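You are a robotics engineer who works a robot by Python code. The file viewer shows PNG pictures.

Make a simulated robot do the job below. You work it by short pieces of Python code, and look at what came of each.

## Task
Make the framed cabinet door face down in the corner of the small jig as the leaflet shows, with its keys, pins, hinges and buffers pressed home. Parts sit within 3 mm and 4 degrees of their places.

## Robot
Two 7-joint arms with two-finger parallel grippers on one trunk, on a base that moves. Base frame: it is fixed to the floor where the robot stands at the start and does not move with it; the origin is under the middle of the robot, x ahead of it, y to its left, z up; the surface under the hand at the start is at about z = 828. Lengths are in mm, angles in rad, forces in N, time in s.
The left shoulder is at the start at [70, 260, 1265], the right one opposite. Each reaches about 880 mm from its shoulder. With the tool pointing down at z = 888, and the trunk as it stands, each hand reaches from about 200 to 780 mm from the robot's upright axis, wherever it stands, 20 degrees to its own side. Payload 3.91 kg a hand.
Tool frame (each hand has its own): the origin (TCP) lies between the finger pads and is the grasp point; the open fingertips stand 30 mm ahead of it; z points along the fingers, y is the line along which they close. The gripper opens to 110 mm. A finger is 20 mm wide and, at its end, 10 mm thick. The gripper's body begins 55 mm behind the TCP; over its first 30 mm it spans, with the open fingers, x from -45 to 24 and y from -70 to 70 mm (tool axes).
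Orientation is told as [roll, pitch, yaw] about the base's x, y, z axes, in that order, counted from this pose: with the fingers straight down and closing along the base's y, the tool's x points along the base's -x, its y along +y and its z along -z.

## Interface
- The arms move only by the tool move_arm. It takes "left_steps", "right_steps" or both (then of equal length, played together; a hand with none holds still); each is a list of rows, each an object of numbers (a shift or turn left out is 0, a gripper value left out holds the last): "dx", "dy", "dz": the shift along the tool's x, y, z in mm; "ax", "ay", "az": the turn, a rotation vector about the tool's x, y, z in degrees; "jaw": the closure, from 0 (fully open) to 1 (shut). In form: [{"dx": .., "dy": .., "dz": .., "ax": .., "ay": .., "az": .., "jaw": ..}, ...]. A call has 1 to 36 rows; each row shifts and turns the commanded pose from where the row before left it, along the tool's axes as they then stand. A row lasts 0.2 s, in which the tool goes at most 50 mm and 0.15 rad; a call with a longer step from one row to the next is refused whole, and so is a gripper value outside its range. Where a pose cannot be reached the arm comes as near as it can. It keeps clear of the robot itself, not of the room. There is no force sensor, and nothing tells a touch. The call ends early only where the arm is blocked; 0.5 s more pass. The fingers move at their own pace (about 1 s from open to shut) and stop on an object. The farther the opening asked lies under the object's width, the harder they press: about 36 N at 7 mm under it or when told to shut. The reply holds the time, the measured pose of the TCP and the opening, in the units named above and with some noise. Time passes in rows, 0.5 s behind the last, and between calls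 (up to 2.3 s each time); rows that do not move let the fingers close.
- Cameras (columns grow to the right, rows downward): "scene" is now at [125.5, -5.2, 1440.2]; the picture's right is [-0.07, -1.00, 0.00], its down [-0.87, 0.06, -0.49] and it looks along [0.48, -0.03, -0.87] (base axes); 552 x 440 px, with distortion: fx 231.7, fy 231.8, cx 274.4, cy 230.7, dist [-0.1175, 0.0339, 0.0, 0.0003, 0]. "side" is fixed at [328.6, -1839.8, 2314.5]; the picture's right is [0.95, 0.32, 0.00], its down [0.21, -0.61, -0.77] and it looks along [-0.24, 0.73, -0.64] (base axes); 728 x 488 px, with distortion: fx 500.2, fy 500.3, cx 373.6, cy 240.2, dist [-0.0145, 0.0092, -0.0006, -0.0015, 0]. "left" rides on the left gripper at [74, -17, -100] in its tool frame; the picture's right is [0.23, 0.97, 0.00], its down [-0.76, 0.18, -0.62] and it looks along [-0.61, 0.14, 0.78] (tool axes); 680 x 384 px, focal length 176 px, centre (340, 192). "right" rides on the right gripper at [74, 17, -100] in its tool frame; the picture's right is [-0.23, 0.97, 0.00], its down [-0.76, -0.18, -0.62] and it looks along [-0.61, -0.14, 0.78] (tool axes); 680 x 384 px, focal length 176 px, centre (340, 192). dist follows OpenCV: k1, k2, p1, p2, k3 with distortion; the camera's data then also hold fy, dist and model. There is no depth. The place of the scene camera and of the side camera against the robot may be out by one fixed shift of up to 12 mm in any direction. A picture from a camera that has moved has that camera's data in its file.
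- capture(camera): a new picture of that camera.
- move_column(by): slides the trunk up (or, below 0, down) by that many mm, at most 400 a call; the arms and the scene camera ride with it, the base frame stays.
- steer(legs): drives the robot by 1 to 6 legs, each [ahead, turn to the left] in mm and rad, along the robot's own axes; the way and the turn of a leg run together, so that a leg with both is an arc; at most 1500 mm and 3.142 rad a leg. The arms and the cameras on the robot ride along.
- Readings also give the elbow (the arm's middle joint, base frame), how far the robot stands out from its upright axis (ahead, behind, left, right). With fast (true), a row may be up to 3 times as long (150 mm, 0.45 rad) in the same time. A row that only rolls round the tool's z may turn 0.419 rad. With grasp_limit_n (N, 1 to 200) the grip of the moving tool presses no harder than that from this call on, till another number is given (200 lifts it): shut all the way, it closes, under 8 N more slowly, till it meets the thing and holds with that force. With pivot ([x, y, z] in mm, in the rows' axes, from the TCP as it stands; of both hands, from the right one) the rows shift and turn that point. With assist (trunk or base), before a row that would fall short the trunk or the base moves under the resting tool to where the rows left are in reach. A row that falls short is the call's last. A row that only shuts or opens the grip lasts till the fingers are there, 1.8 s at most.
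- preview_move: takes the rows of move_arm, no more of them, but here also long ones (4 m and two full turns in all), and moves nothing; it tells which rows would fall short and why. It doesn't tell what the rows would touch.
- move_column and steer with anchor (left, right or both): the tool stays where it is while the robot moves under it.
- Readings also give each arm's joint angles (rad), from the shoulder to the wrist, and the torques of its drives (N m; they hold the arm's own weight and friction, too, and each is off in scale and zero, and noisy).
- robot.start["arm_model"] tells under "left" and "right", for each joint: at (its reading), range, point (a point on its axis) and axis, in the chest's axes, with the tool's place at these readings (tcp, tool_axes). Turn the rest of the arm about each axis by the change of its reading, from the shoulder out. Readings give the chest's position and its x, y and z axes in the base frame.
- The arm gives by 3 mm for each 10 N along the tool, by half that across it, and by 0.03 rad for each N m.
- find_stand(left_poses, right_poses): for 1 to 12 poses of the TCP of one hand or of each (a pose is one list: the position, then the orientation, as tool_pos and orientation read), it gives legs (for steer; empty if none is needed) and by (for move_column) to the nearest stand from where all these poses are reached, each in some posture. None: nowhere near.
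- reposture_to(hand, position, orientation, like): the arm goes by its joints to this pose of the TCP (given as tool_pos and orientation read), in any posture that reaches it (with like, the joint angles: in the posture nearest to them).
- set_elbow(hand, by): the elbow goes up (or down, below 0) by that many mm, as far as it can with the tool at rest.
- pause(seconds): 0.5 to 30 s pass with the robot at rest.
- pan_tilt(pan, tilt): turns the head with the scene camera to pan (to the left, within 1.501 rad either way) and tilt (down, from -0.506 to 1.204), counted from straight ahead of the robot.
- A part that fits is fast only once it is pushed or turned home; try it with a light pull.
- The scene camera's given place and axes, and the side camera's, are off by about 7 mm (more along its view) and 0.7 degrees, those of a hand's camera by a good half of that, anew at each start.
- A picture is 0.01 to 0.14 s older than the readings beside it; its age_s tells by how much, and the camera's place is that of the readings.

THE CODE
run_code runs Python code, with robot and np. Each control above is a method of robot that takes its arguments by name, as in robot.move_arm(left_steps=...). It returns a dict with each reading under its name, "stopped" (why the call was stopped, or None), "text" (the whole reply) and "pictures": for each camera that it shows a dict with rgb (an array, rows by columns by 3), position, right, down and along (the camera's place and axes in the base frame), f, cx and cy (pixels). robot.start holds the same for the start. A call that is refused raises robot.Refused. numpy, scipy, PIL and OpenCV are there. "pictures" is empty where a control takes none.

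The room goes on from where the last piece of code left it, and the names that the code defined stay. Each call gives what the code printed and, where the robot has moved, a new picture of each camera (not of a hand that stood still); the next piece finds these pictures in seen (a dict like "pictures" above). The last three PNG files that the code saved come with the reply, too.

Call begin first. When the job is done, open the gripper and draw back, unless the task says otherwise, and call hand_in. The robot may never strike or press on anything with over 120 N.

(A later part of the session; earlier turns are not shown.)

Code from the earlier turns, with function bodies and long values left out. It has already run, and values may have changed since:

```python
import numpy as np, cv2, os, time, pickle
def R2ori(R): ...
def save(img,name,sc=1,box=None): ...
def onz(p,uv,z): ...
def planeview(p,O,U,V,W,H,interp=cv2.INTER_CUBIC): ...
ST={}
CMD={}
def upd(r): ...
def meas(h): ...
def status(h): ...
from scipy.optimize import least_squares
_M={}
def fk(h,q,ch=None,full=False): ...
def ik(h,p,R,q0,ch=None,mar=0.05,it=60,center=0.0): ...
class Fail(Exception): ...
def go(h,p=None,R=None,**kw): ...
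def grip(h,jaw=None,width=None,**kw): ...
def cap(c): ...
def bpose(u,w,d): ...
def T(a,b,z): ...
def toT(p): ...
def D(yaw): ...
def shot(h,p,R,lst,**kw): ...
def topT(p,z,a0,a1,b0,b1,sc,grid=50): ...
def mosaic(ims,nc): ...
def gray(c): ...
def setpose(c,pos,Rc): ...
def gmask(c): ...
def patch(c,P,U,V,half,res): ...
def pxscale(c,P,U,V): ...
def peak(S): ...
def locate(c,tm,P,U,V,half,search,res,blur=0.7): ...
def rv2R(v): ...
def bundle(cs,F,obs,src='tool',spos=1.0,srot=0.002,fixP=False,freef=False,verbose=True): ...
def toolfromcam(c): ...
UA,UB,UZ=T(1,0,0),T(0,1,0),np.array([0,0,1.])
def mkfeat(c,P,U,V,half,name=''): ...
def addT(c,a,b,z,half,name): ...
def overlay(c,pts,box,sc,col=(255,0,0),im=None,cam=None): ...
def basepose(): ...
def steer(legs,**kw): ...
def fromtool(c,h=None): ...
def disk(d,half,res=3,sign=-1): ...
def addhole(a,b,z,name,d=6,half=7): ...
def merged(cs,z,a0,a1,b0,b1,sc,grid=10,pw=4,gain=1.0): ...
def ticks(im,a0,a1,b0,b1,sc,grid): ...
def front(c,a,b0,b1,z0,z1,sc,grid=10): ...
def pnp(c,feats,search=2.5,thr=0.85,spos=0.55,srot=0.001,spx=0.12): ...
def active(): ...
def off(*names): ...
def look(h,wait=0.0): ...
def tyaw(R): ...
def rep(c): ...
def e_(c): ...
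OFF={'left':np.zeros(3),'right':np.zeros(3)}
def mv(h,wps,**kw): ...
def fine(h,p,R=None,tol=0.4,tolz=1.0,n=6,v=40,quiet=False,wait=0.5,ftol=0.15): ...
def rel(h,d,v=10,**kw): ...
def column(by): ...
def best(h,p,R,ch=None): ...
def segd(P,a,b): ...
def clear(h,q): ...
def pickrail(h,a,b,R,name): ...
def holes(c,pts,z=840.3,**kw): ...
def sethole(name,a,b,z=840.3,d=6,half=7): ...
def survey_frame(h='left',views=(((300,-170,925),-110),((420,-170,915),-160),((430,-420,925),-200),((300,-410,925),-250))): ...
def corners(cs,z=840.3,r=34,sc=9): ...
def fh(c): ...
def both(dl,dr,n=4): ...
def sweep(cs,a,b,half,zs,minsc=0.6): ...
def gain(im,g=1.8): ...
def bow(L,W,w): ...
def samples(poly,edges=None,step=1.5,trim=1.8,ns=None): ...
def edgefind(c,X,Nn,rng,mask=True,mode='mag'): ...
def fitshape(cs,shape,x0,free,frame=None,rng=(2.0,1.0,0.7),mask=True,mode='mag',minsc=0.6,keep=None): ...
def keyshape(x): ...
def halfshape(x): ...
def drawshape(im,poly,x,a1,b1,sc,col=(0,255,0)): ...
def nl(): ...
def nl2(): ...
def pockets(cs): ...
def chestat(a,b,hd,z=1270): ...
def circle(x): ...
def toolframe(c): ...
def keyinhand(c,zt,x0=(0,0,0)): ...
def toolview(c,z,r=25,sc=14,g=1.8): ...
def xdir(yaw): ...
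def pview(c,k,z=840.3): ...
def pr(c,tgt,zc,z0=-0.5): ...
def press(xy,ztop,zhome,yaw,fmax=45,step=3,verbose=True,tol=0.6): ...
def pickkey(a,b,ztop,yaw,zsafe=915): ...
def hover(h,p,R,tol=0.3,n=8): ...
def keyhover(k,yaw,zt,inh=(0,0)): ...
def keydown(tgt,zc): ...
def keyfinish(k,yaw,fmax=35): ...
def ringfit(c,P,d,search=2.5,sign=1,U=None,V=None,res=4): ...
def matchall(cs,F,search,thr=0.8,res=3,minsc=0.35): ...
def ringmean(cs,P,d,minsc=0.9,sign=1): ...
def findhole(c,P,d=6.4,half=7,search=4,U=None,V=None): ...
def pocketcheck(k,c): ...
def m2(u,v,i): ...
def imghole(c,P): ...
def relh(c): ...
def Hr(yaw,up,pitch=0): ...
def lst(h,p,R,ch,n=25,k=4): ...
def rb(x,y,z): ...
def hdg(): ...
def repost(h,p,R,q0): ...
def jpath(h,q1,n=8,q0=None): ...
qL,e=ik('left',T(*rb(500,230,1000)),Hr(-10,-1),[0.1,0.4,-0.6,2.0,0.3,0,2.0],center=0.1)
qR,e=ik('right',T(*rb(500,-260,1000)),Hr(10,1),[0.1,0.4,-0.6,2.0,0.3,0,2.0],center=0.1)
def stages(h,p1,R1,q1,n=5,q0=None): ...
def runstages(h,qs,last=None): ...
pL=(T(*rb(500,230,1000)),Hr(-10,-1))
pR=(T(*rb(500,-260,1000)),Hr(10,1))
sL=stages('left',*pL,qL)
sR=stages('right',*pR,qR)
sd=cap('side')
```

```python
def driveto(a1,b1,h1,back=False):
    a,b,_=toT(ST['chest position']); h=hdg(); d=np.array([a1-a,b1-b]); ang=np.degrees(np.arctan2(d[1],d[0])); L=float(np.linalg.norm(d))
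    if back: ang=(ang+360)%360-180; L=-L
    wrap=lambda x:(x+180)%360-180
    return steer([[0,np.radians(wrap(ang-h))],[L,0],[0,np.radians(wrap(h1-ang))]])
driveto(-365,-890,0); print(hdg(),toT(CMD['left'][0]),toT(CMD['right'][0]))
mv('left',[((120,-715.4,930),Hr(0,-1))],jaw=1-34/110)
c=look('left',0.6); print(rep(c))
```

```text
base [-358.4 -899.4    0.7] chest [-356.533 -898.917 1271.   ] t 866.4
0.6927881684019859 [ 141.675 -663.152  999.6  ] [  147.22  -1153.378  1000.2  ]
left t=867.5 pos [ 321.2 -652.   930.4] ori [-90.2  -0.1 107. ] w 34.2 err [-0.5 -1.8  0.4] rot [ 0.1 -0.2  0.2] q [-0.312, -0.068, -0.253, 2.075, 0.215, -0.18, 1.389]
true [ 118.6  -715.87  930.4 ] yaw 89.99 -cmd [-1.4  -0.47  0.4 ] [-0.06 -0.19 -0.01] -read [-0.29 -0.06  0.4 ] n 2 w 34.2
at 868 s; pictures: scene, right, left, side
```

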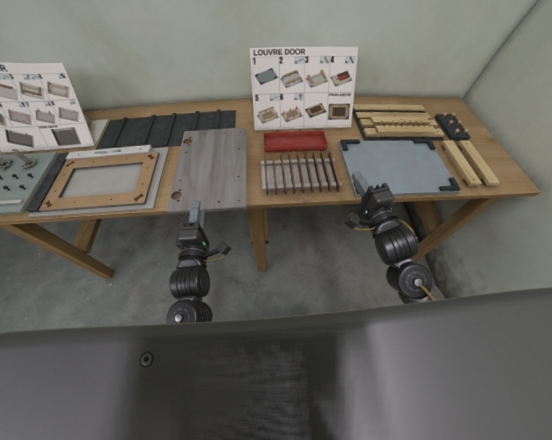

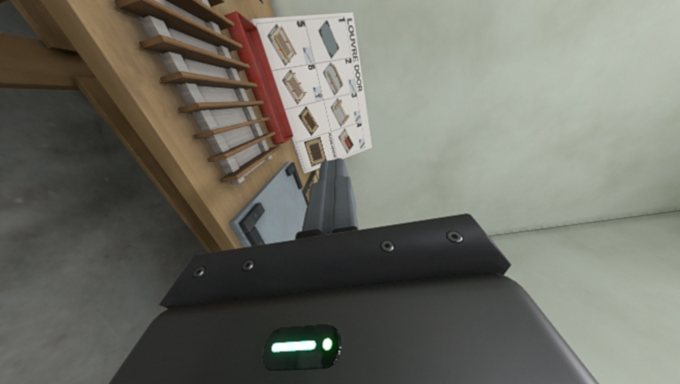

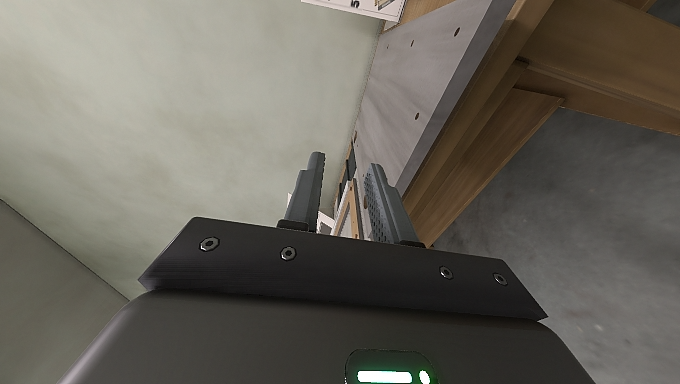

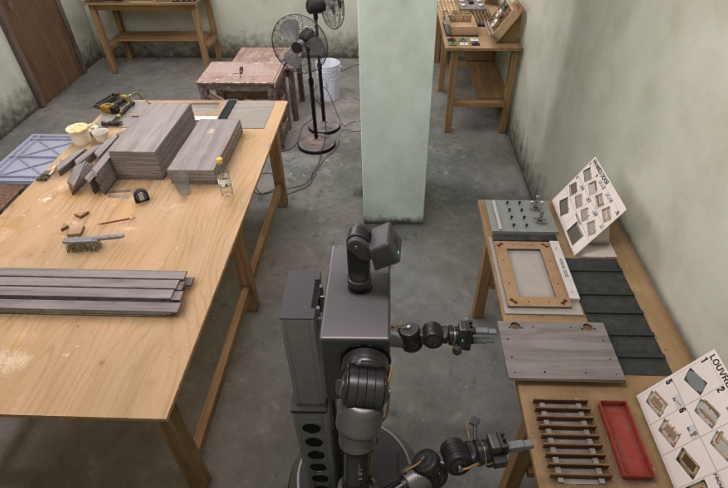

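```python
r=upd(robot.set_elbow(hand='left',by=30)); print(status('left'),toT(ST['left_elbow']))
mv('left',[((130,-715.4,857.4),Hr(0,-1))],v=20)
c=look('left',0.8); print(rep(c))
save(gain(front(c,184.8,-850,-680,810,900,8),1.5),'a.png')
mv('left',[((130,-715.4,822),None)],v=20); c2=look('left',0.8); print(rep(c2))
save(gain(front(c2,255,-850,-620,810,880,6),2.0),'b.png')
mv('left',[((130,-715.4,857.4),None)],v=20)
```

```text
left t=869.9 pos [ 321.4 -649.7  930.2] ori [-90.2   0.1 106.7] w 34.2 err [-0.3  0.5  0.2] rot [-0.  -0.2 -0.1] q [0.19, 0.473, -1.278, 2.033, 1.288, -0.318, 1.606] [-215.599 -490.939  920.5  ]
left t=871.0 pos [ 331.1 -648.2  857. ] ori [-90.2   0.1 106.8] w 34.2 err [-0.1 -0.9 -0.4] rot [ 0.  -0.2 -0. ] q [0.143, 0.422, -1.222, 1.737, 1.178, -0.188, 1.845]
true [ 129.49 -716.3   857.5 ] yaw 89.94 -cmd [-0.51 -0.9   0.1 ] [-0.06 -0.07 -0.06] -read [-0.  0.  0.] n 0 w 34.2
left t=872.7 pos [ 331.3 -648.8  822.2] ori [-90.2   0.1 106.7] w 34.2 err [ 0.1 -1.5  0.2] rot [ 0.  -0.2 -0.1] q [0.138, 0.393, -1.232, 1.592, 1.173, -0.129, 1.95]
true [ 129.51 -716.93  822.4 ] yaw 90.06 -cmd [-0.49 -1.53  0.4 ] [-0.06 -0.01  0.06] -read [-0.  0.  0.] n 0 w 34.2
left t=874.3 pos [ 332.1 -648.3  858.3] ori [-89.9   0.1 106.9] w 34.2 err [ 0.9 -1.   0.9] rot [-0.1  0.1  0.1] q [0.145, 0.421, -1.22, 1.744, 1.176, -0.197, 1.836]
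at 874 s; pictures: scene, left, side, a.png, b.png
```

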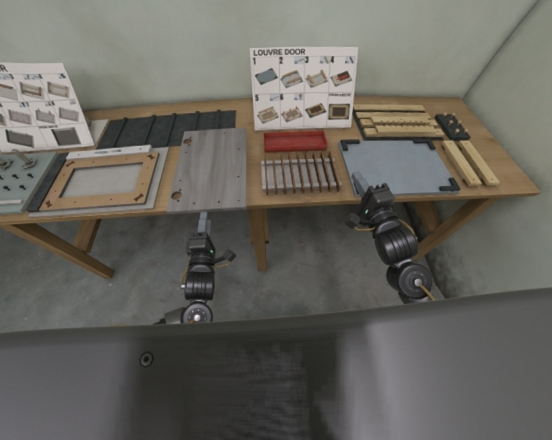

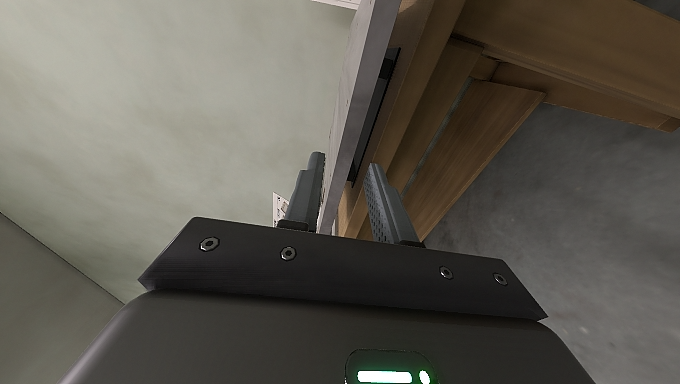

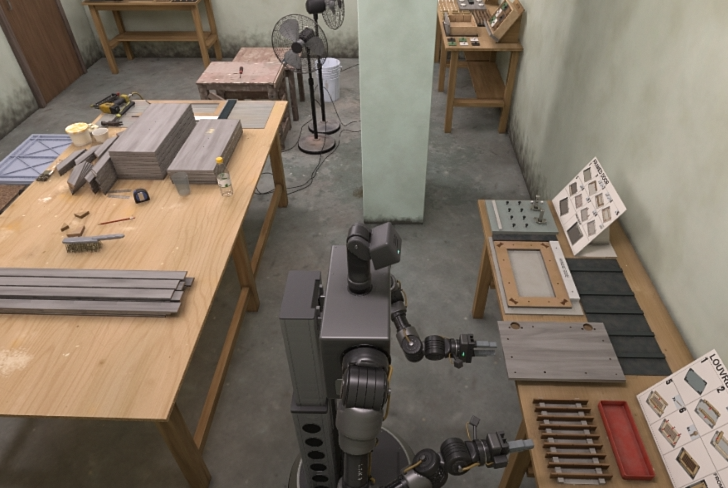

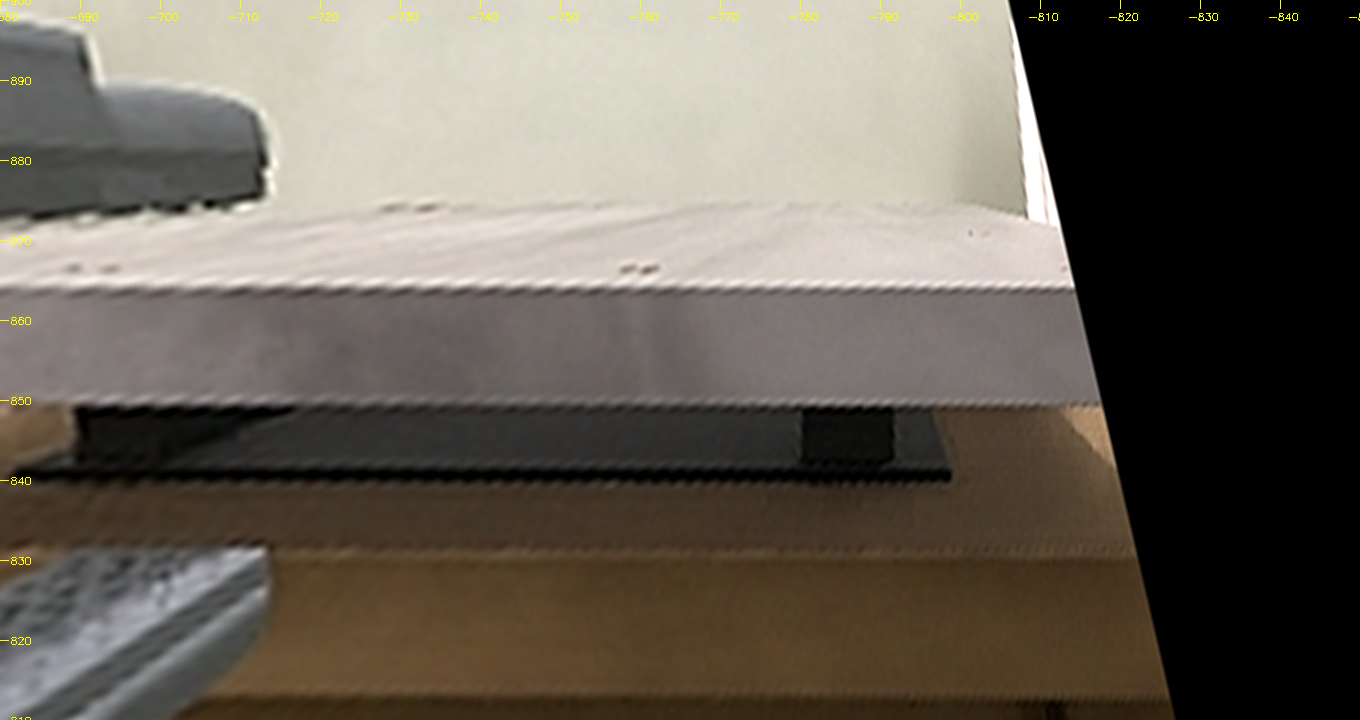

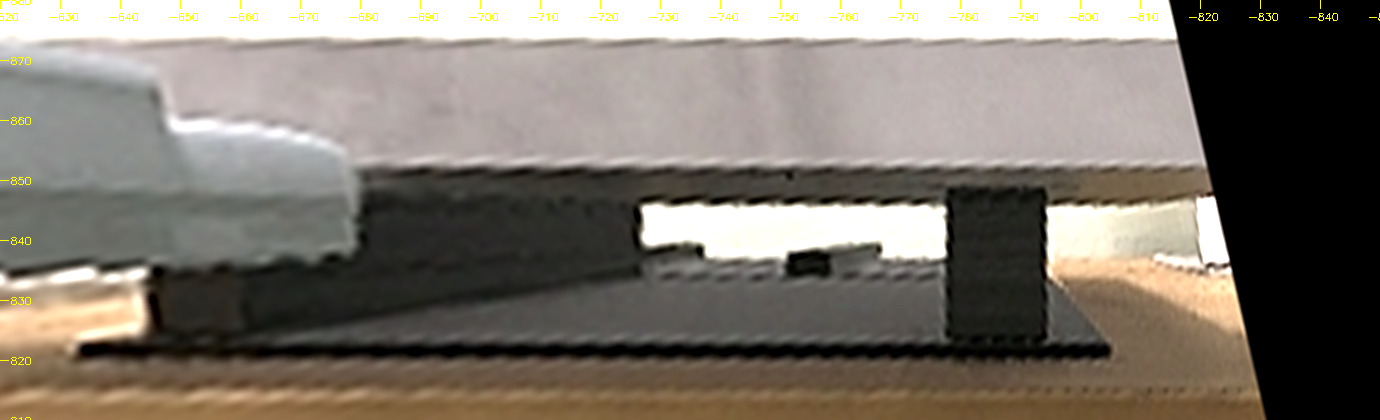

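```python
off('p_')
grip('left',width=28,quiet=True)
OFF['left']=T(-0.2,-1.0,0.4)
mv('left',[((170,-715.4,856.8),None),((222.5,-715.4,856.8),None)],v=10)
c=look('left',0.6); tq0=np.array(ST['left_joint torques']); print(tq0)
grip('left',1.0); c=look('left',0.6); print(ST['left_joint torques'],status('left'))
save(gain(c['rgb'],1.3),'a.png',3,(150,0,550,260))
```

```text
left t=877.6 pos [ 419.6 -619.5  856.3] ori [-89.9   0.1 106.9] w 28.6 err [-0.1  0.  -0.1] rot [-0.1  0.1  0.1] q [0.304, 0.368, -1.145, 1.517, 1.011, -0.25, 2.005]
[10.94 -0.73  5.64  5.95  0.97  0.82  0.24]
left t=879.4 pos [ 419.7 -618.2  856.2] ori [-89.9   0.1 106.9] w 15.1 err [ 0.   1.3 -0.2] rot [-0.1  0.1  0.1] q [0.304, 0.368, -1.145, 1.517, 1.011, -0.25, 2.005]
[10.91, -0.58, 4.24, 6.49, 0.2, 0.83, 0.46] left t=880.0 pos [ 419.8 -618.   856.3] ori [-89.9   0.1 107. ] w 15.2 err [ 0.1  1.5 -0.1] rot [-0.1  0.1  0.2] q [0.304, 0.367, -1.143, 1.518, 1.011, -0.251, 2.004]
at 880 s; pictures: scene, left, side, a.png
```

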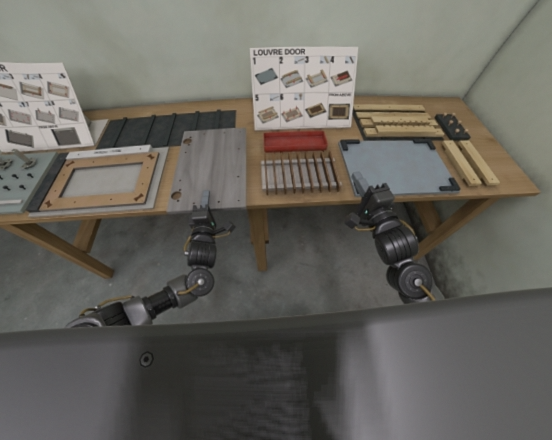

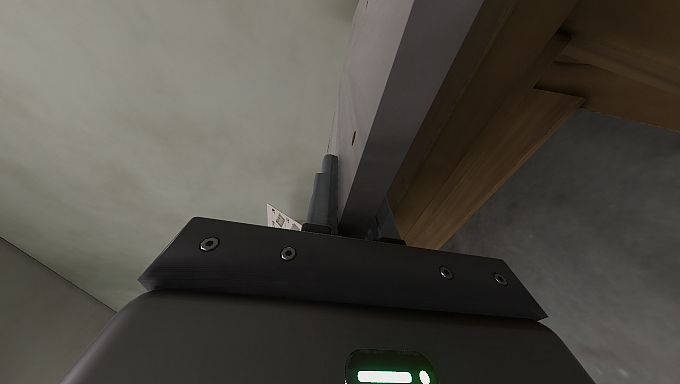

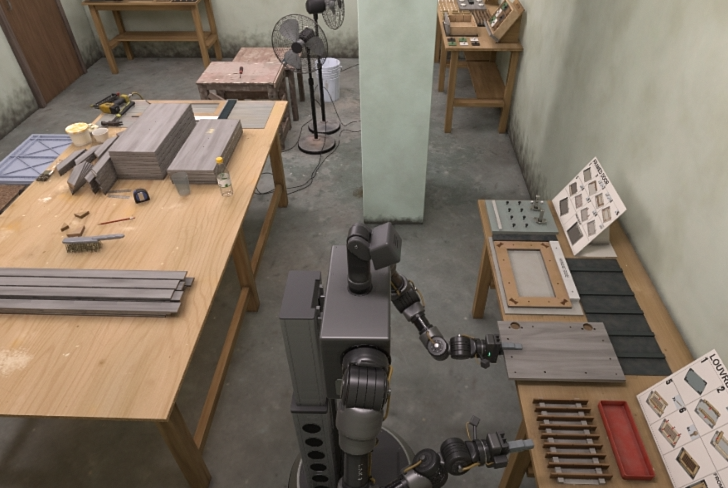

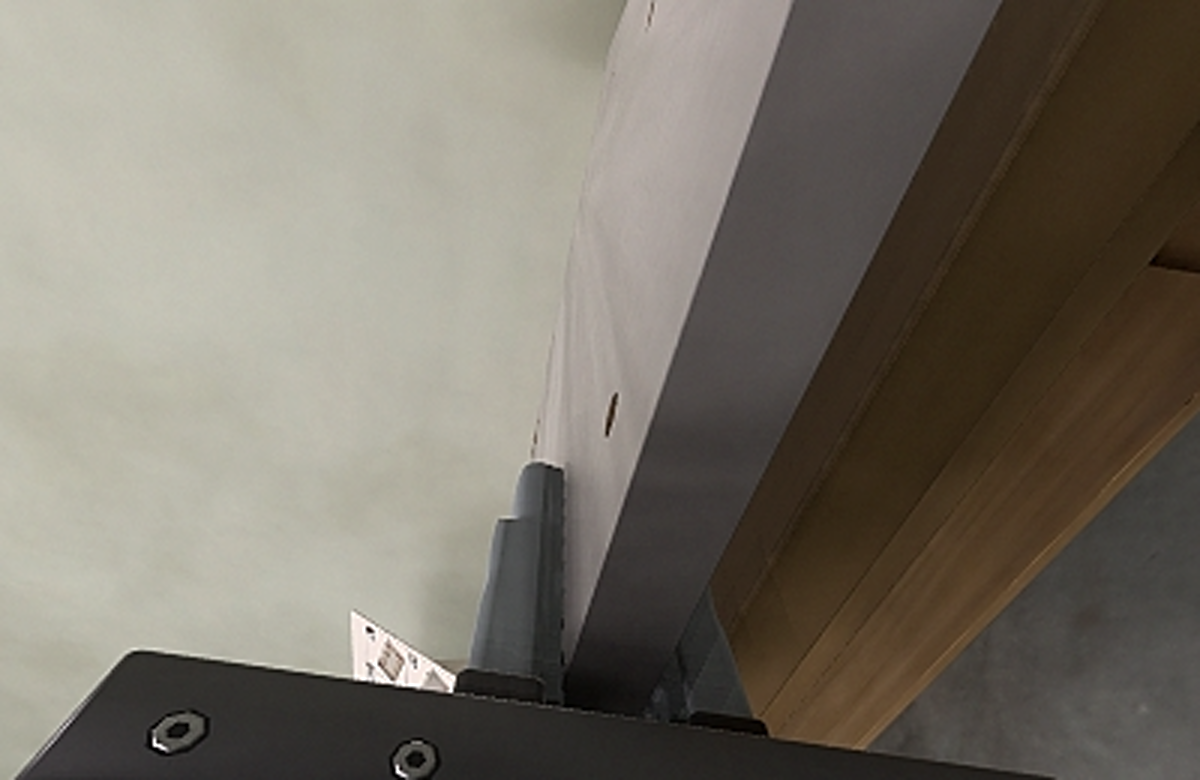

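```python
def pitchof(h):
    z=meas(h)[1][:,2]; return np.degrees(np.arcsin(z[2]))
def rollof(h):
    x=meas(h)[1][:,0]; return np.degrees(np.arcsin(x[2]))
for dz,pt in[(3,0.8),(6,1.6),(9,2.4),(13,3.2),(18,3.5)]:
    mv('left',[((222.5,-715.4,856.8+dz),Hr(0,-1,pt))],v=1.5,w=0.4,quiet=True); upd(robot.pause(seconds=0.5))
    print(dz,pt,'z %.1f pitch %.2f roll %.2f w %.1f'%(meas('left')[0][2],pitchof('left'),rollof('left'),ST['left_grip_width']),ST['left_joint torques'])
    if ST['left_grip_width']>18.5: break
c=look('left'); save(gain(c['rgb'],1.3),'a.png',3,(150,0,550,260))
```

```text
3 0.8 z 859.0 pitch -0.33 roll 0.00 w 15.2 [15.72, -1.03, 7.03, 8.84, 2.17, 2.46, 0.3]
6 1.6 z 860.9 pitch -0.62 roll -0.06 w 15.2 [16.69, -1.91, 7.66, 9.69, 2.59, 3.15, 0.28]
9 2.4 z 863.5 pitch -0.56 roll 0.06 w 15.2 [17.6, -1.1, 7.87, 10.03, 2.8, 3.9, 0.37]
13 3.2 z 871.1 pitch 3.22 roll -0.06 w 15.2 [17.39, -1.02, 8.1, 9.82, 2.98, 3.85, 0.35]
18 3.5 z 874.4 pitch 3.74 roll 0.06 w 15.2 [17.21, -1.83, 8.3, 10.18, 2.92, 3.94, 0.29]
at 889 s; pictures: scene, left, side, a.png
```

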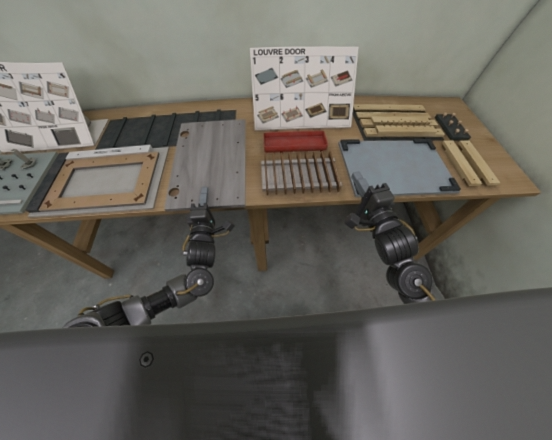

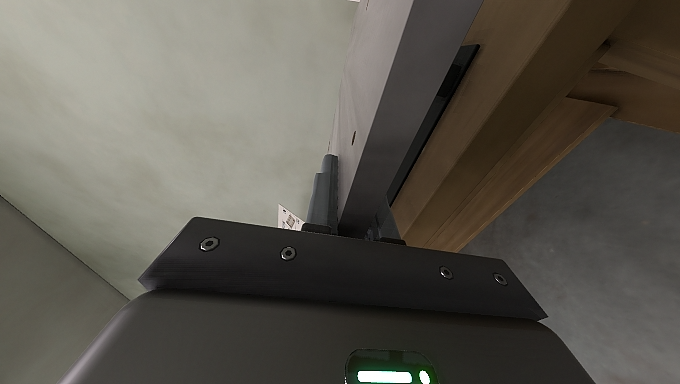

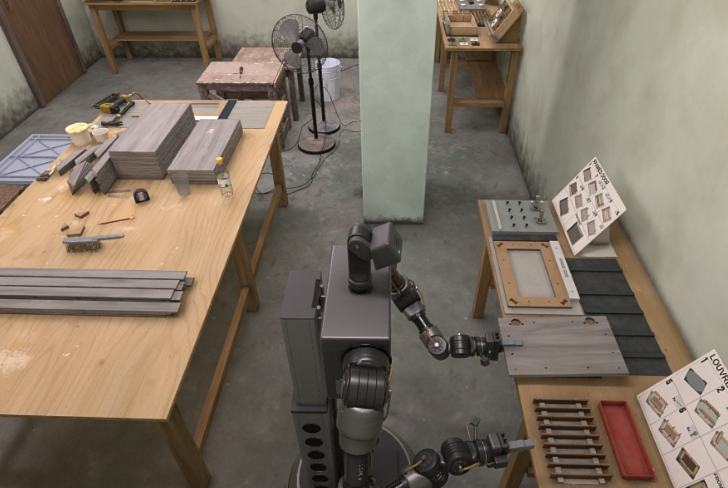

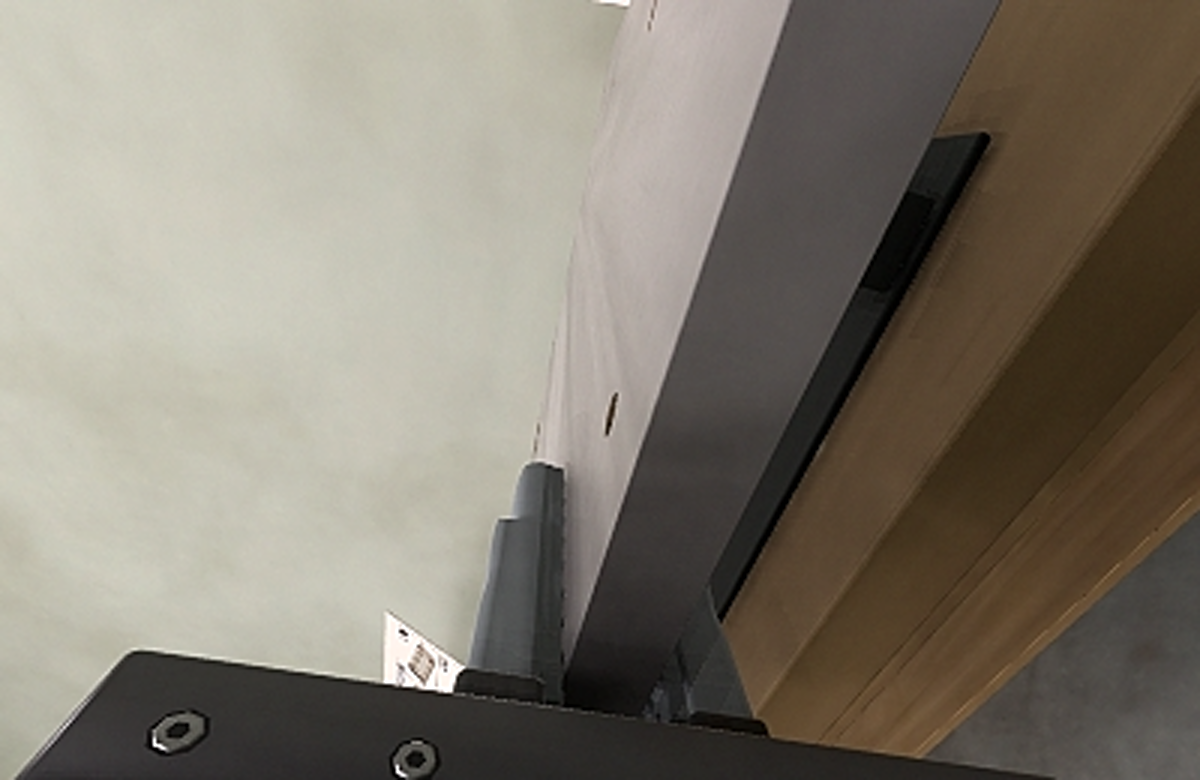

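```python
mv('left',[((215,-715.4,930),Hr(0,-1,1.5))],v=8,w=0.5)
mv('left',[((150,-740,965),Hr(-10,-1,0.3)),((123,-763,965),Hr(-45,-1,0))],v=10,w=1.8)
upd(robot.pause(seconds=1)); print('pitch %.2f roll %.2f'%(pitchof('left'),rollof('left')),status('left'))
def panel_from_left():
    p,R=meas('left'); return p+R@np.array([0,0,160.3]),R
pc,Rl=panel_from_left(); print('panel centre',toT(pc))
ez=-Rl[:,0]; edge=pc+Rl[:,0]*126; print('edge mid',toT(edge))
start=toT(edge-ez*60); start[2]=toT(edge)[2]
mv('right',[((60,-1100,975),Hr(35,1)),(start,Hr(45,1))],jaw=1-40/110,v=20,w=4)
c=look('right',0.8)
def edgeview(c,edge,ex,r=110,sc=6):
    im=planeview(c,edge-ex*r+UZ*40,ex/sc,-UZ/sc,2*r*sc,80*sc).copy()
    for dz in(-7.4,7.4): cv2.line(im,(0,int((40-dz)*sc)),(2*r*sc,int((40-dz)*sc)),(0,255,0),1)
    cv2.line(im,(r*sc,0),(r*sc,80*sc),(0,255,0),1); return im
save(gain(edgeview(c,edge,Rl[:,2]),1.3),'a.png')
```

```text
left t=890.7 pos [ 411.3 -620.8  931. ] ori [-91.7   0.2 106.7] w 15.2 err [-1.2  0.9  1.4] rot [-0.1 -0.3 -0.1] q [0.339, 0.431, -1.162, 1.785, 1.08, -0.38, 1.831]
left t=897.4 pos [ 338.  -692.5  963.5] ori [-89.8  -0.2  61.9] w 15.2 err [-0.2  1.4 -1.1] rot [0.3 0.1 0.1] q [0.51, 0.867, -1.375, 2.066, 0.48, -0.113, 2.262]
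pitch -0.22 roll -0.23 left t=898.4 pos [ 338.  -692.3  963.5] ori [-89.8  -0.2  61.9] w 15.2 err [-0.2  1.6 -1.1] rot [0.3 0.1 0.1] q [0.51, 0.867, -1.375, 2.066, 0.48, -0.113, 2.262]
panel centre [ 237.098 -873.521  962.891]
edge mid [ 148.216 -962.828  962.387]
right t=901.5 pos [ 391.5 -930.7  960.8] ori [ 90.2   0.1 -28.4] w 40.2 err [-0.5  1.1 -1.6] rot [ 0.2  0.  -0.2] q [-0.024, 0.543, -0.539, 2.112, -0.138, -0.147, 2.042]
at 902 s; pictures: scene, right, left, side, a.png
```

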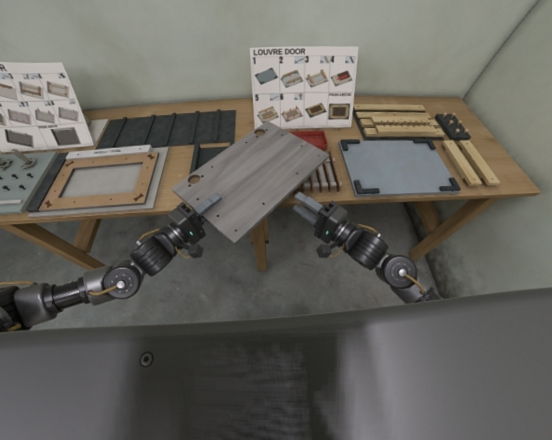

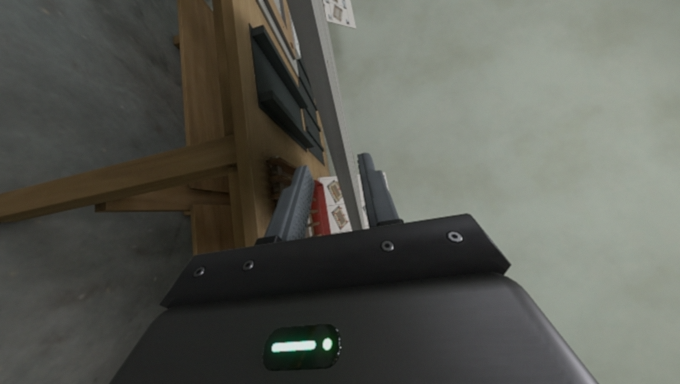

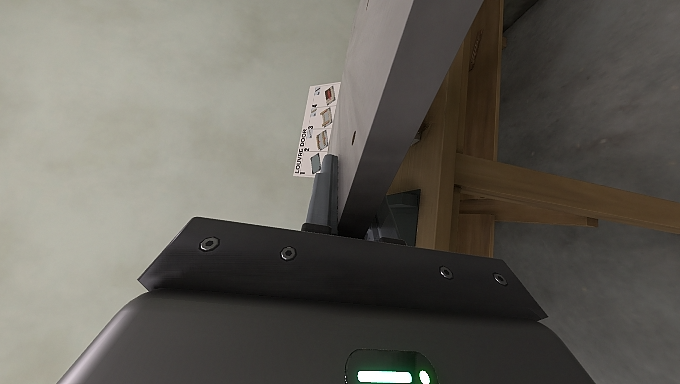

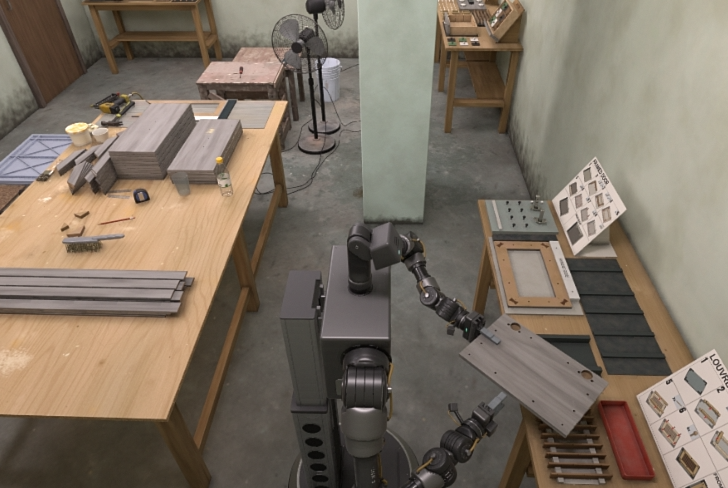

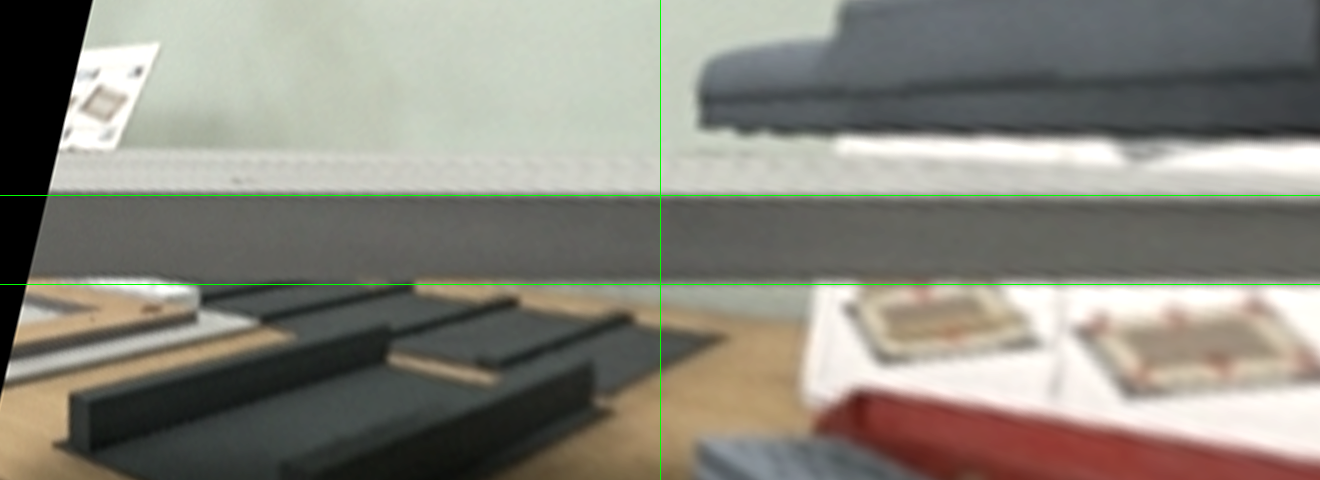

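```python
Rr=np.c_[-Rl[:,2],-Rl[:,1],-Rl[:,0]]
OFF['right']=np.array([-0.3,0.6,-1.0])
mv('right',[(toT(edge-ez*30),Rr),(toT(edge+ez*17),Rr)],v=8)
upd(robot.pause(seconds=0.6)); print(toT(meas('right')[0]),toT(edge+ez*17))
grip('right',1.0); upd(robot.pause(seconds=0.6))
def both_state(): print('L w %.1f z %.1f p %.2f r %.2f | R w %.1f z %.1f p %.2f r %.2f'%(ST['left_grip_width'],meas('left')[0][2],pitchof('left'),rollof('left'),ST['right_grip_width'],meas('right')[0][2],pitchof('right'),rollof('right')),ST['left_joint torques'][3:],ST['right_joint torques'][3:])
both_state()
cR0=look('right')
if 13.5<ST['right_grip_width']<16:
    grip('left',width=21,quiet=True); upd(robot.pause(seconds=1)); both_state()
    grip('left',width=30,quiet=True); upd(robot.pause(seconds=1)); both_state()
```

```text
right t=905.5 pos [ 428.  -865.3  962.6] ori [ 90.1   0.1 -27.8] w 40.2 err [-0.5 -0.8 -0.9] rot [-0.1 -0.   0.3] q [0.141, 0.396, -0.593, 1.958, -0.182, -0.199, 2.023]
[ 159.625 -951.758  962.8  ] [ 160.208 -950.779  962.455]
right t=906.9 pos [ 428.1 -865.   963.2] ori [ 90.2   0.2 -27.8] w 14.7 err [-0.4 -0.5 -0.3] rot [-0.  -0.   0.2] q [0.143, 0.396, -0.593, 1.958, -0.182, -0.199, 2.025]
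L w 15.2 z 963.7 p -0.22 r -0.23 | R w 14.7 z 963.1 p 0.24 r 0.17 [11.25, 4.65, 3.3, 0.35] [7.55, 0.84, 0.66, -0.06]
L w 21.4 z 965.0 p -0.27 r -0.17 | R w 14.7 z 961.3 p -1.02 r 1.15 [7.54, 2.37, 1.35, 0.21] [11.35, 1.53, 2.46, -0.52]
L w 29.9 z 966.1 p -0.33 r -0.11 | R w 14.7 z 960.2 p -1.25 r 0.63 [6.27, 1.96, 0.97, 0.26] [12.72, 2.34, 2.97, -0.16]
at 911 s; pictures: scene, right, left, side
```

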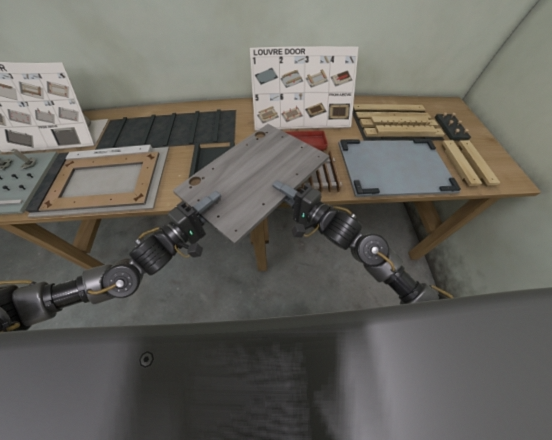

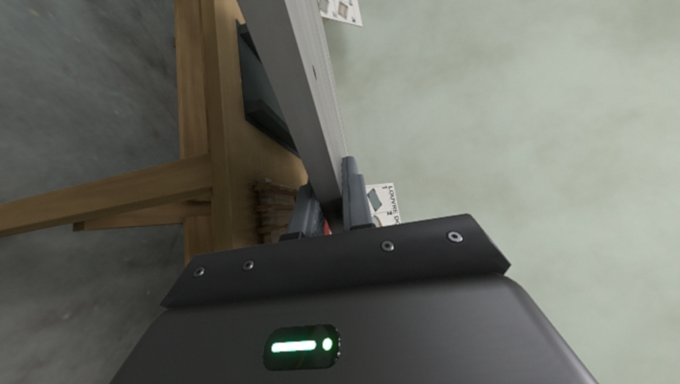

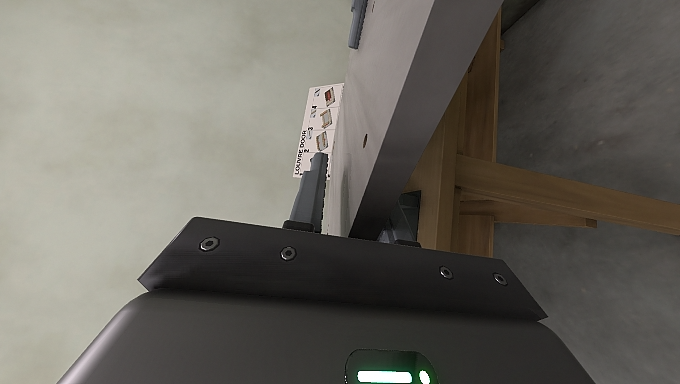

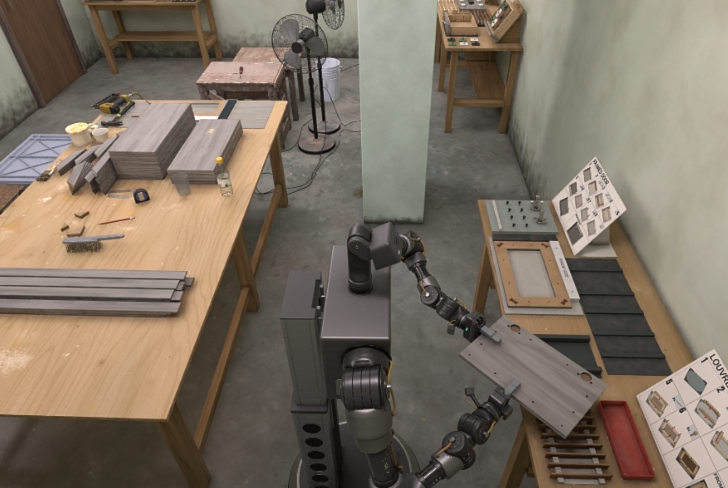

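```python
grip('left',width=56,quiet=True); upd(robot.pause(seconds=1)); both_state()
p,R=CMD['left']; go('left',p-R[:,2]*85,v=12); both_state()
mv('left',[((100,-600,1010),Hr(-10,-1))],v=25,w=4); upd(robot.pause(seconds=0.5)); both_state()
c=look('right'); save(np.hstack([cR0['rgb'][:260,200:480],c['rgb'][:260,200:480]]),'a.png',2.5)
```

```text
L w 55.8 z 964.3 p -0.10 r -0.34 | R w 14.7 z 959.8 p -1.65 r 0.29 [5.88, 1.54, 0.73, 0.35] [13.83, 2.64, 3.43, 0.05]
left t=916.0 pos [ 264.3 -653.7  963.6] ori [-89.9  -0.3  61.7] w 55.8 err [ 1.  0. -1.] rot [ 0.4 -0.1 -0.1] q [0.368, 1.063, -1.381, 2.175, 0.56, 0.028, 2.222]
L w 55.8 z 963.6 p -0.10 r -0.34 | R w 14.7 z 959.8 p -1.65 r 0.29 [6.38, 1.4, 0.7, 0.25] [13.57, 2.6, 3.44, 0.09]
left t=918.5 pos [ 268.1 -544.5 1009.3] ori [-90.3  -0.2  96.8] w 55.8 err [-1.  -0.  -0.3] rot [ 0.3 -0.3 -0. ] q [0.209, 1.018, -1.239, 2.339, 1.075, -0.361, 1.937]
L w 55.8 z 1009.3 p 0.30 r -0.23 | R w 14.7 z 959.8 p -1.65 r 0.29 [6.3, 0.78, 0.82, 0.28] [13.47, 2.62, 3.45, 0.06]
at 919 s; pictures: scene, left, side, a.png
```

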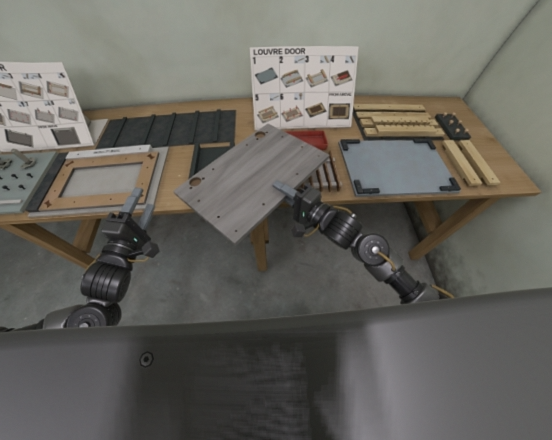

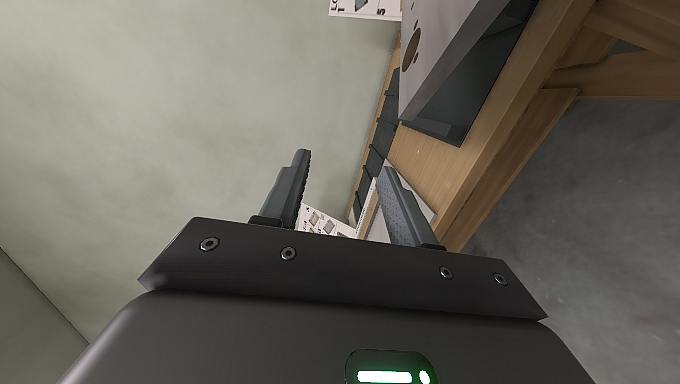

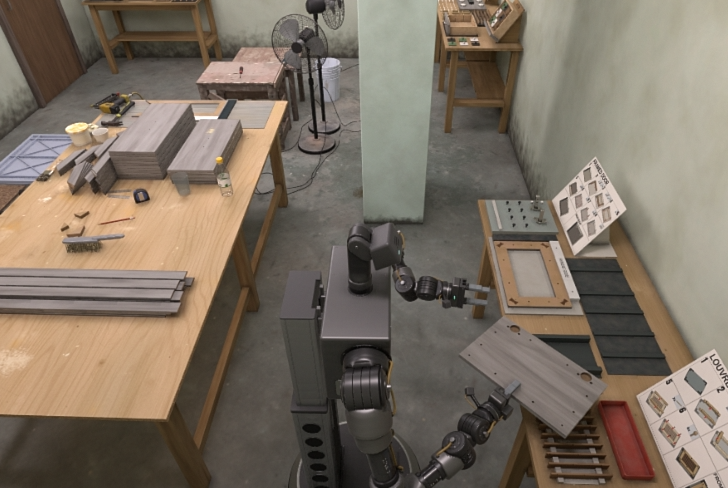

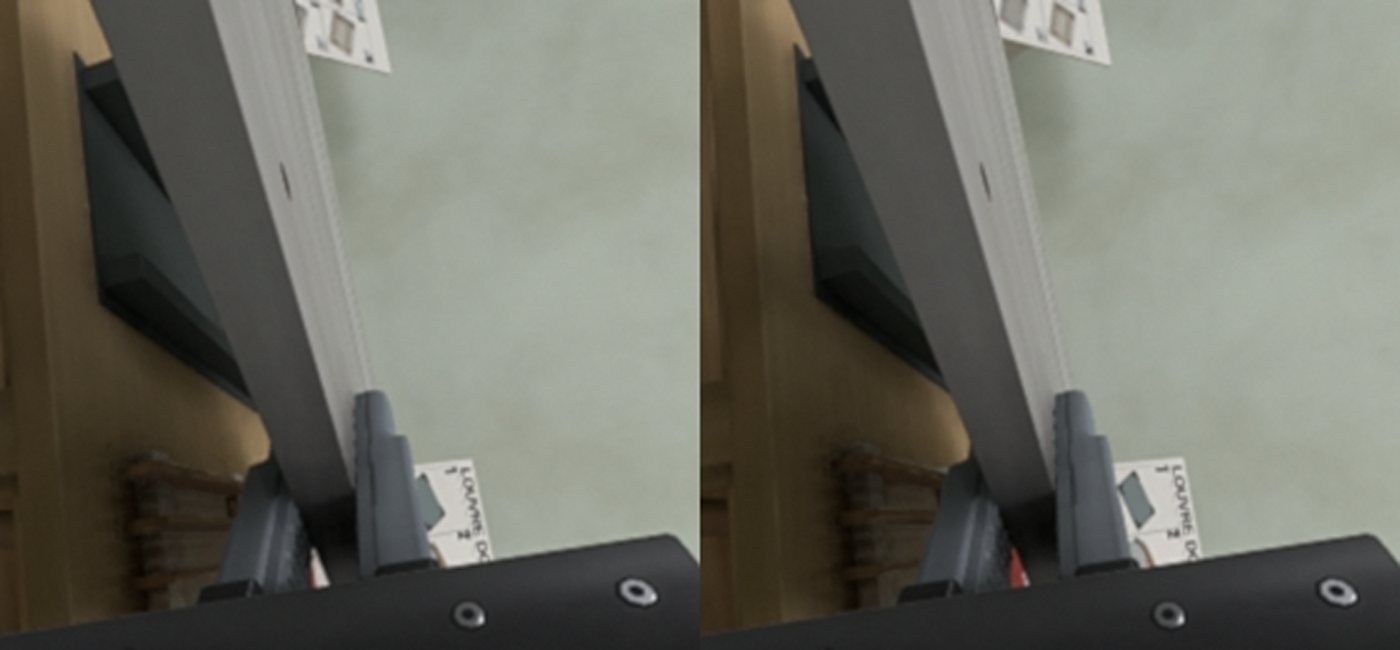

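```python
h0=hdg()
mv('right',[(rb(520,-130,990),Hr(h0+30,1,0.8)),(rb(500,-230,995),Hr(h0,1,0.8))],v=12,w=2)
mv('left',[(rb(500,250,1010),Hr(h0-5,-1))],v=25,w=4)
r=upd(robot.set_elbow(hand='left',by=-70)); both_state(); print(ST['stands out'])
cmdR=CMD['right']; 
driveto(-270,-70,0); both_state(); print(toT(meas('right')[0]),hdg())
c=look('right'); save(np.hstack([cR0['rgb'][:260,200:480],c['rgb'][:260,200:480]]),'a.png',2.5)
```

```text
right t=924.9 pos [  466.8 -1032.5   996. ] ori [ 90.6   0.  -72.4] w 14.7 err [0.3 1.  0. ] rot [-0.   0.2  0.2] q [-0.166, 0.182, -0.346, 2.229, 0.407, -0.435, 1.504]
left t=926.0 pos [ 323.6 -573.7 1009.8] ori [-90.1  -0.3 102. ] w 55.8 err [1.  0.6 0.2] rot [ 0.3 -0.1 -0.4] q [0.298, 0.763, -1.204, 2.262, 1.141, -0.51, 1.738]
L w 55.8 z 1009.9 p 0.13 r -0.34 | R w 14.7 z 995.7 p 0.64 r 0.11 [7.36, 0.44, 0.94, 0.31] [14.73, -0.4, 3.82, -0.03]
[534.0, 284.0, 497.0, 384.0]
base [-246.8  -50.8   -0.6] chest [-249.299  -57.29  1264.4  ] t 939.1
L w 55.8 z 1010.0 p 0.07 r -0.29 | R w 14.7 z 994.4 p 0.81 r 0.17 [7.51, 0.18, 0.88, 0.31] [13.82, -0.51, 3.84, 0.12]
[ 248.117 -293.647  994.4  ] -0.8191862968369161
at 939 s; pictures: scene, right, left, side, a.png
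```

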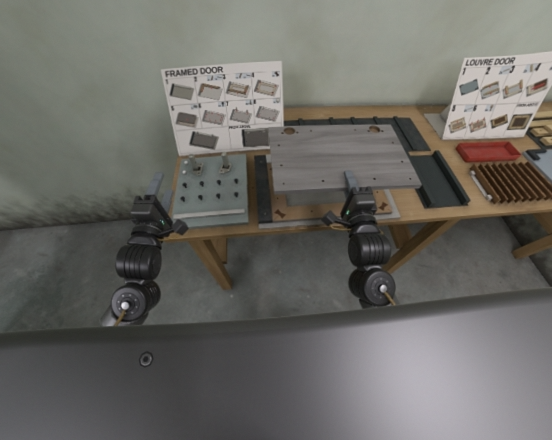

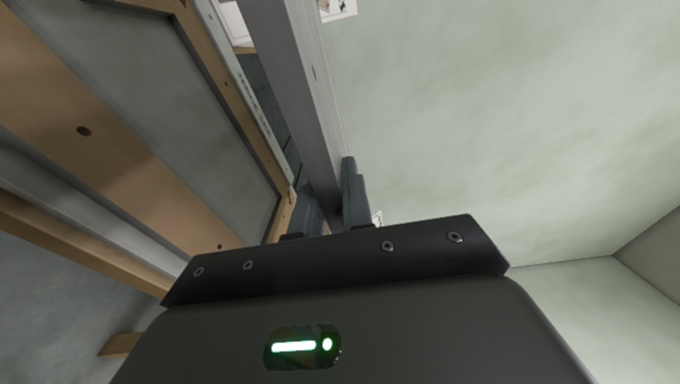

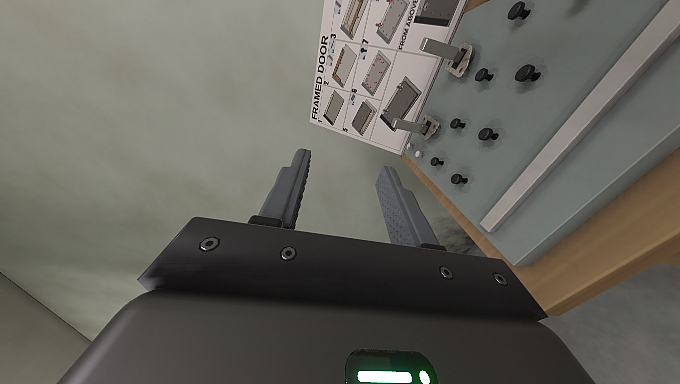

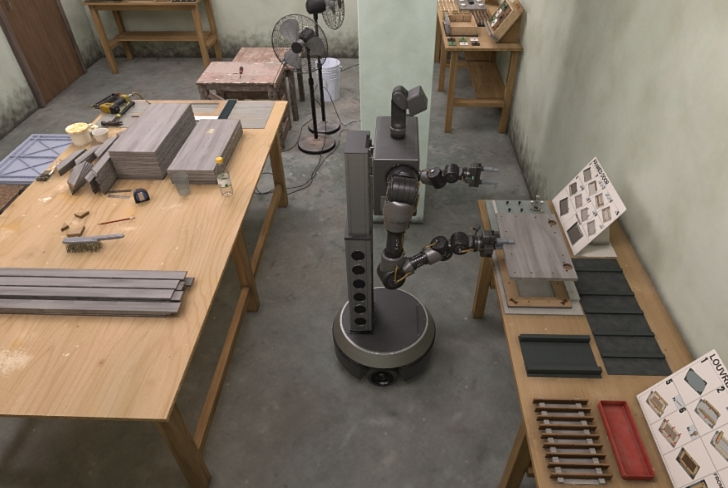

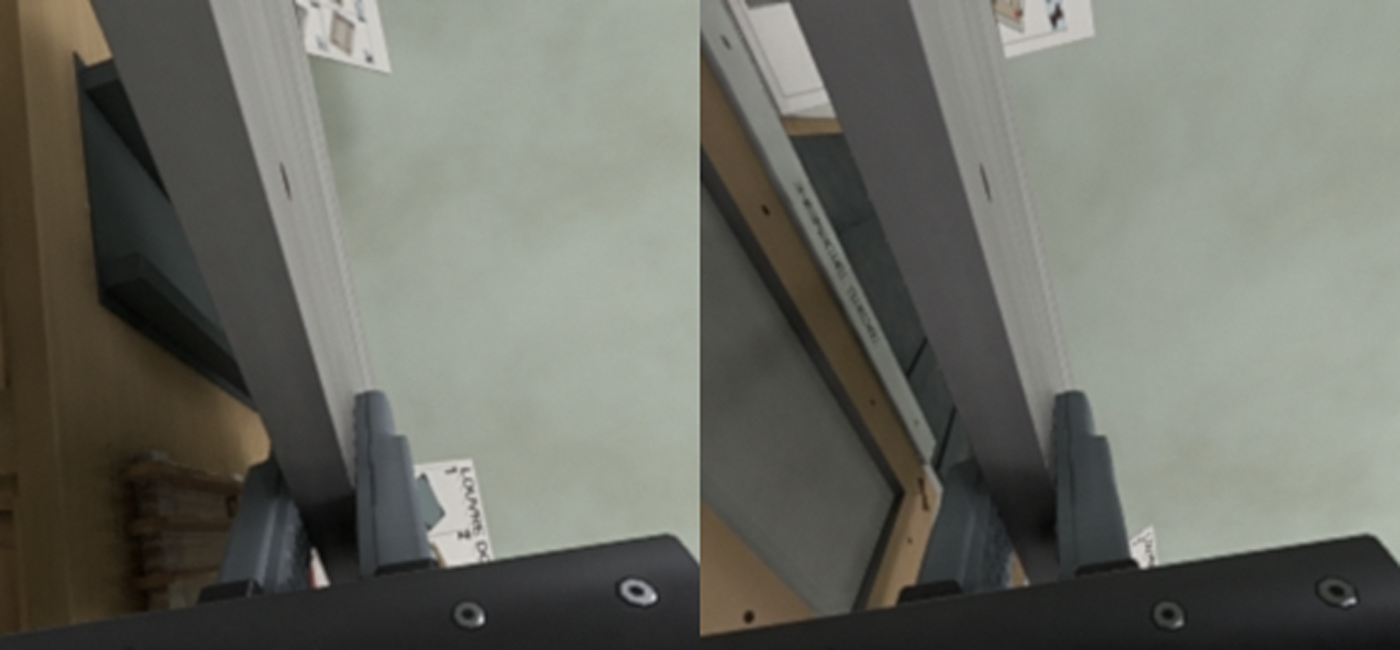

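```python
pL=(T(230,150,1020),D(-180))
qL,e=ik('left',*pL,[1.85,0.6,-2.08,2.0,-1.15,0,0],center=0.1); print(qL,e)
sL=stages('left',*pL,qL,n=6)
runstages('left',sL,pL)
mv('right',[((213,-294,900),Hr(0,1,0))],v=8,w=0.5); upd(robot.pause(seconds=0.6)); both_state()
```

```text
[ 1.979  0.484 -2.137  2.02  -1.09   0.171 -0.082] 8.86237285760025e-05
[-0.02  0.75 -0.61  2.26  0.41 -0.43  1.41] [ 251.  179. 1012.] [ 0.95 -0.32 -0.01] elbow [-152.  446.  975.]
[ 0.47  1.16 -0.99  2.24  0.01 -0.32  1.11] [ 247.  173. 1013.] [ 0.72 -0.63 -0.27] elbow [ -77.  537. 1117.]
[ 0.96  1.2  -1.28  2.19 -0.37 -0.16  0.81] [ 243.  167. 1015.] [ 0.5  -0.71 -0.49] elbow [ -32.  542. 1177.]
[ 1.42  1.09 -1.58  2.13 -0.73 -0.02  0.51] [ 239.  161. 1016.] [ 0.27 -0.63 -0.72] elbow [  30.  519. 1234.]
[ 1.82  0.77 -1.93  2.07 -1.01  0.09  0.22] [ 234.  156. 1018.] [ 0.07 -0.3  -0.95] elbow [ 112.  442. 1325.]
[ 1.98  0.48 -2.14  2.02 -1.09  0.17 -0.08] [ 230.  150. 1020.] [ 0. -0. -1.] elbow [ 152.  350. 1387.]
left t=949.4 pos [ 178.   209.5 1021. ] ori [   0.2    0.2 -163.1] w 55.8 err [ 1.2 -0.6  1. ] rot [-0.1 -0.2  0.1] q [1.946, 0.499, -2.073, 2.019, -1.147, 0.161, -0.086]
right t=952.4 pos [ 288.3 -219.8  900. ] ori [ 89.8   0.  -73.4] w 14.7 err [-0.9  0.7 -1. ] rot [-0.1  0.2 -0.2] q [-0.314, 0.195, -0.354, 2.033, 0.393, -0.119, 1.595]
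L w 55.8 z 1021.1 p -89.76 r 0.17 | R w 14.7 z 900.1 p -0.22 r -0.00 [-2.38, -0.04, -0.04, 0.24] [14.79, 0.16, 3.88, 0.03]
at 953 s; pictures: scene, right, left, side
```

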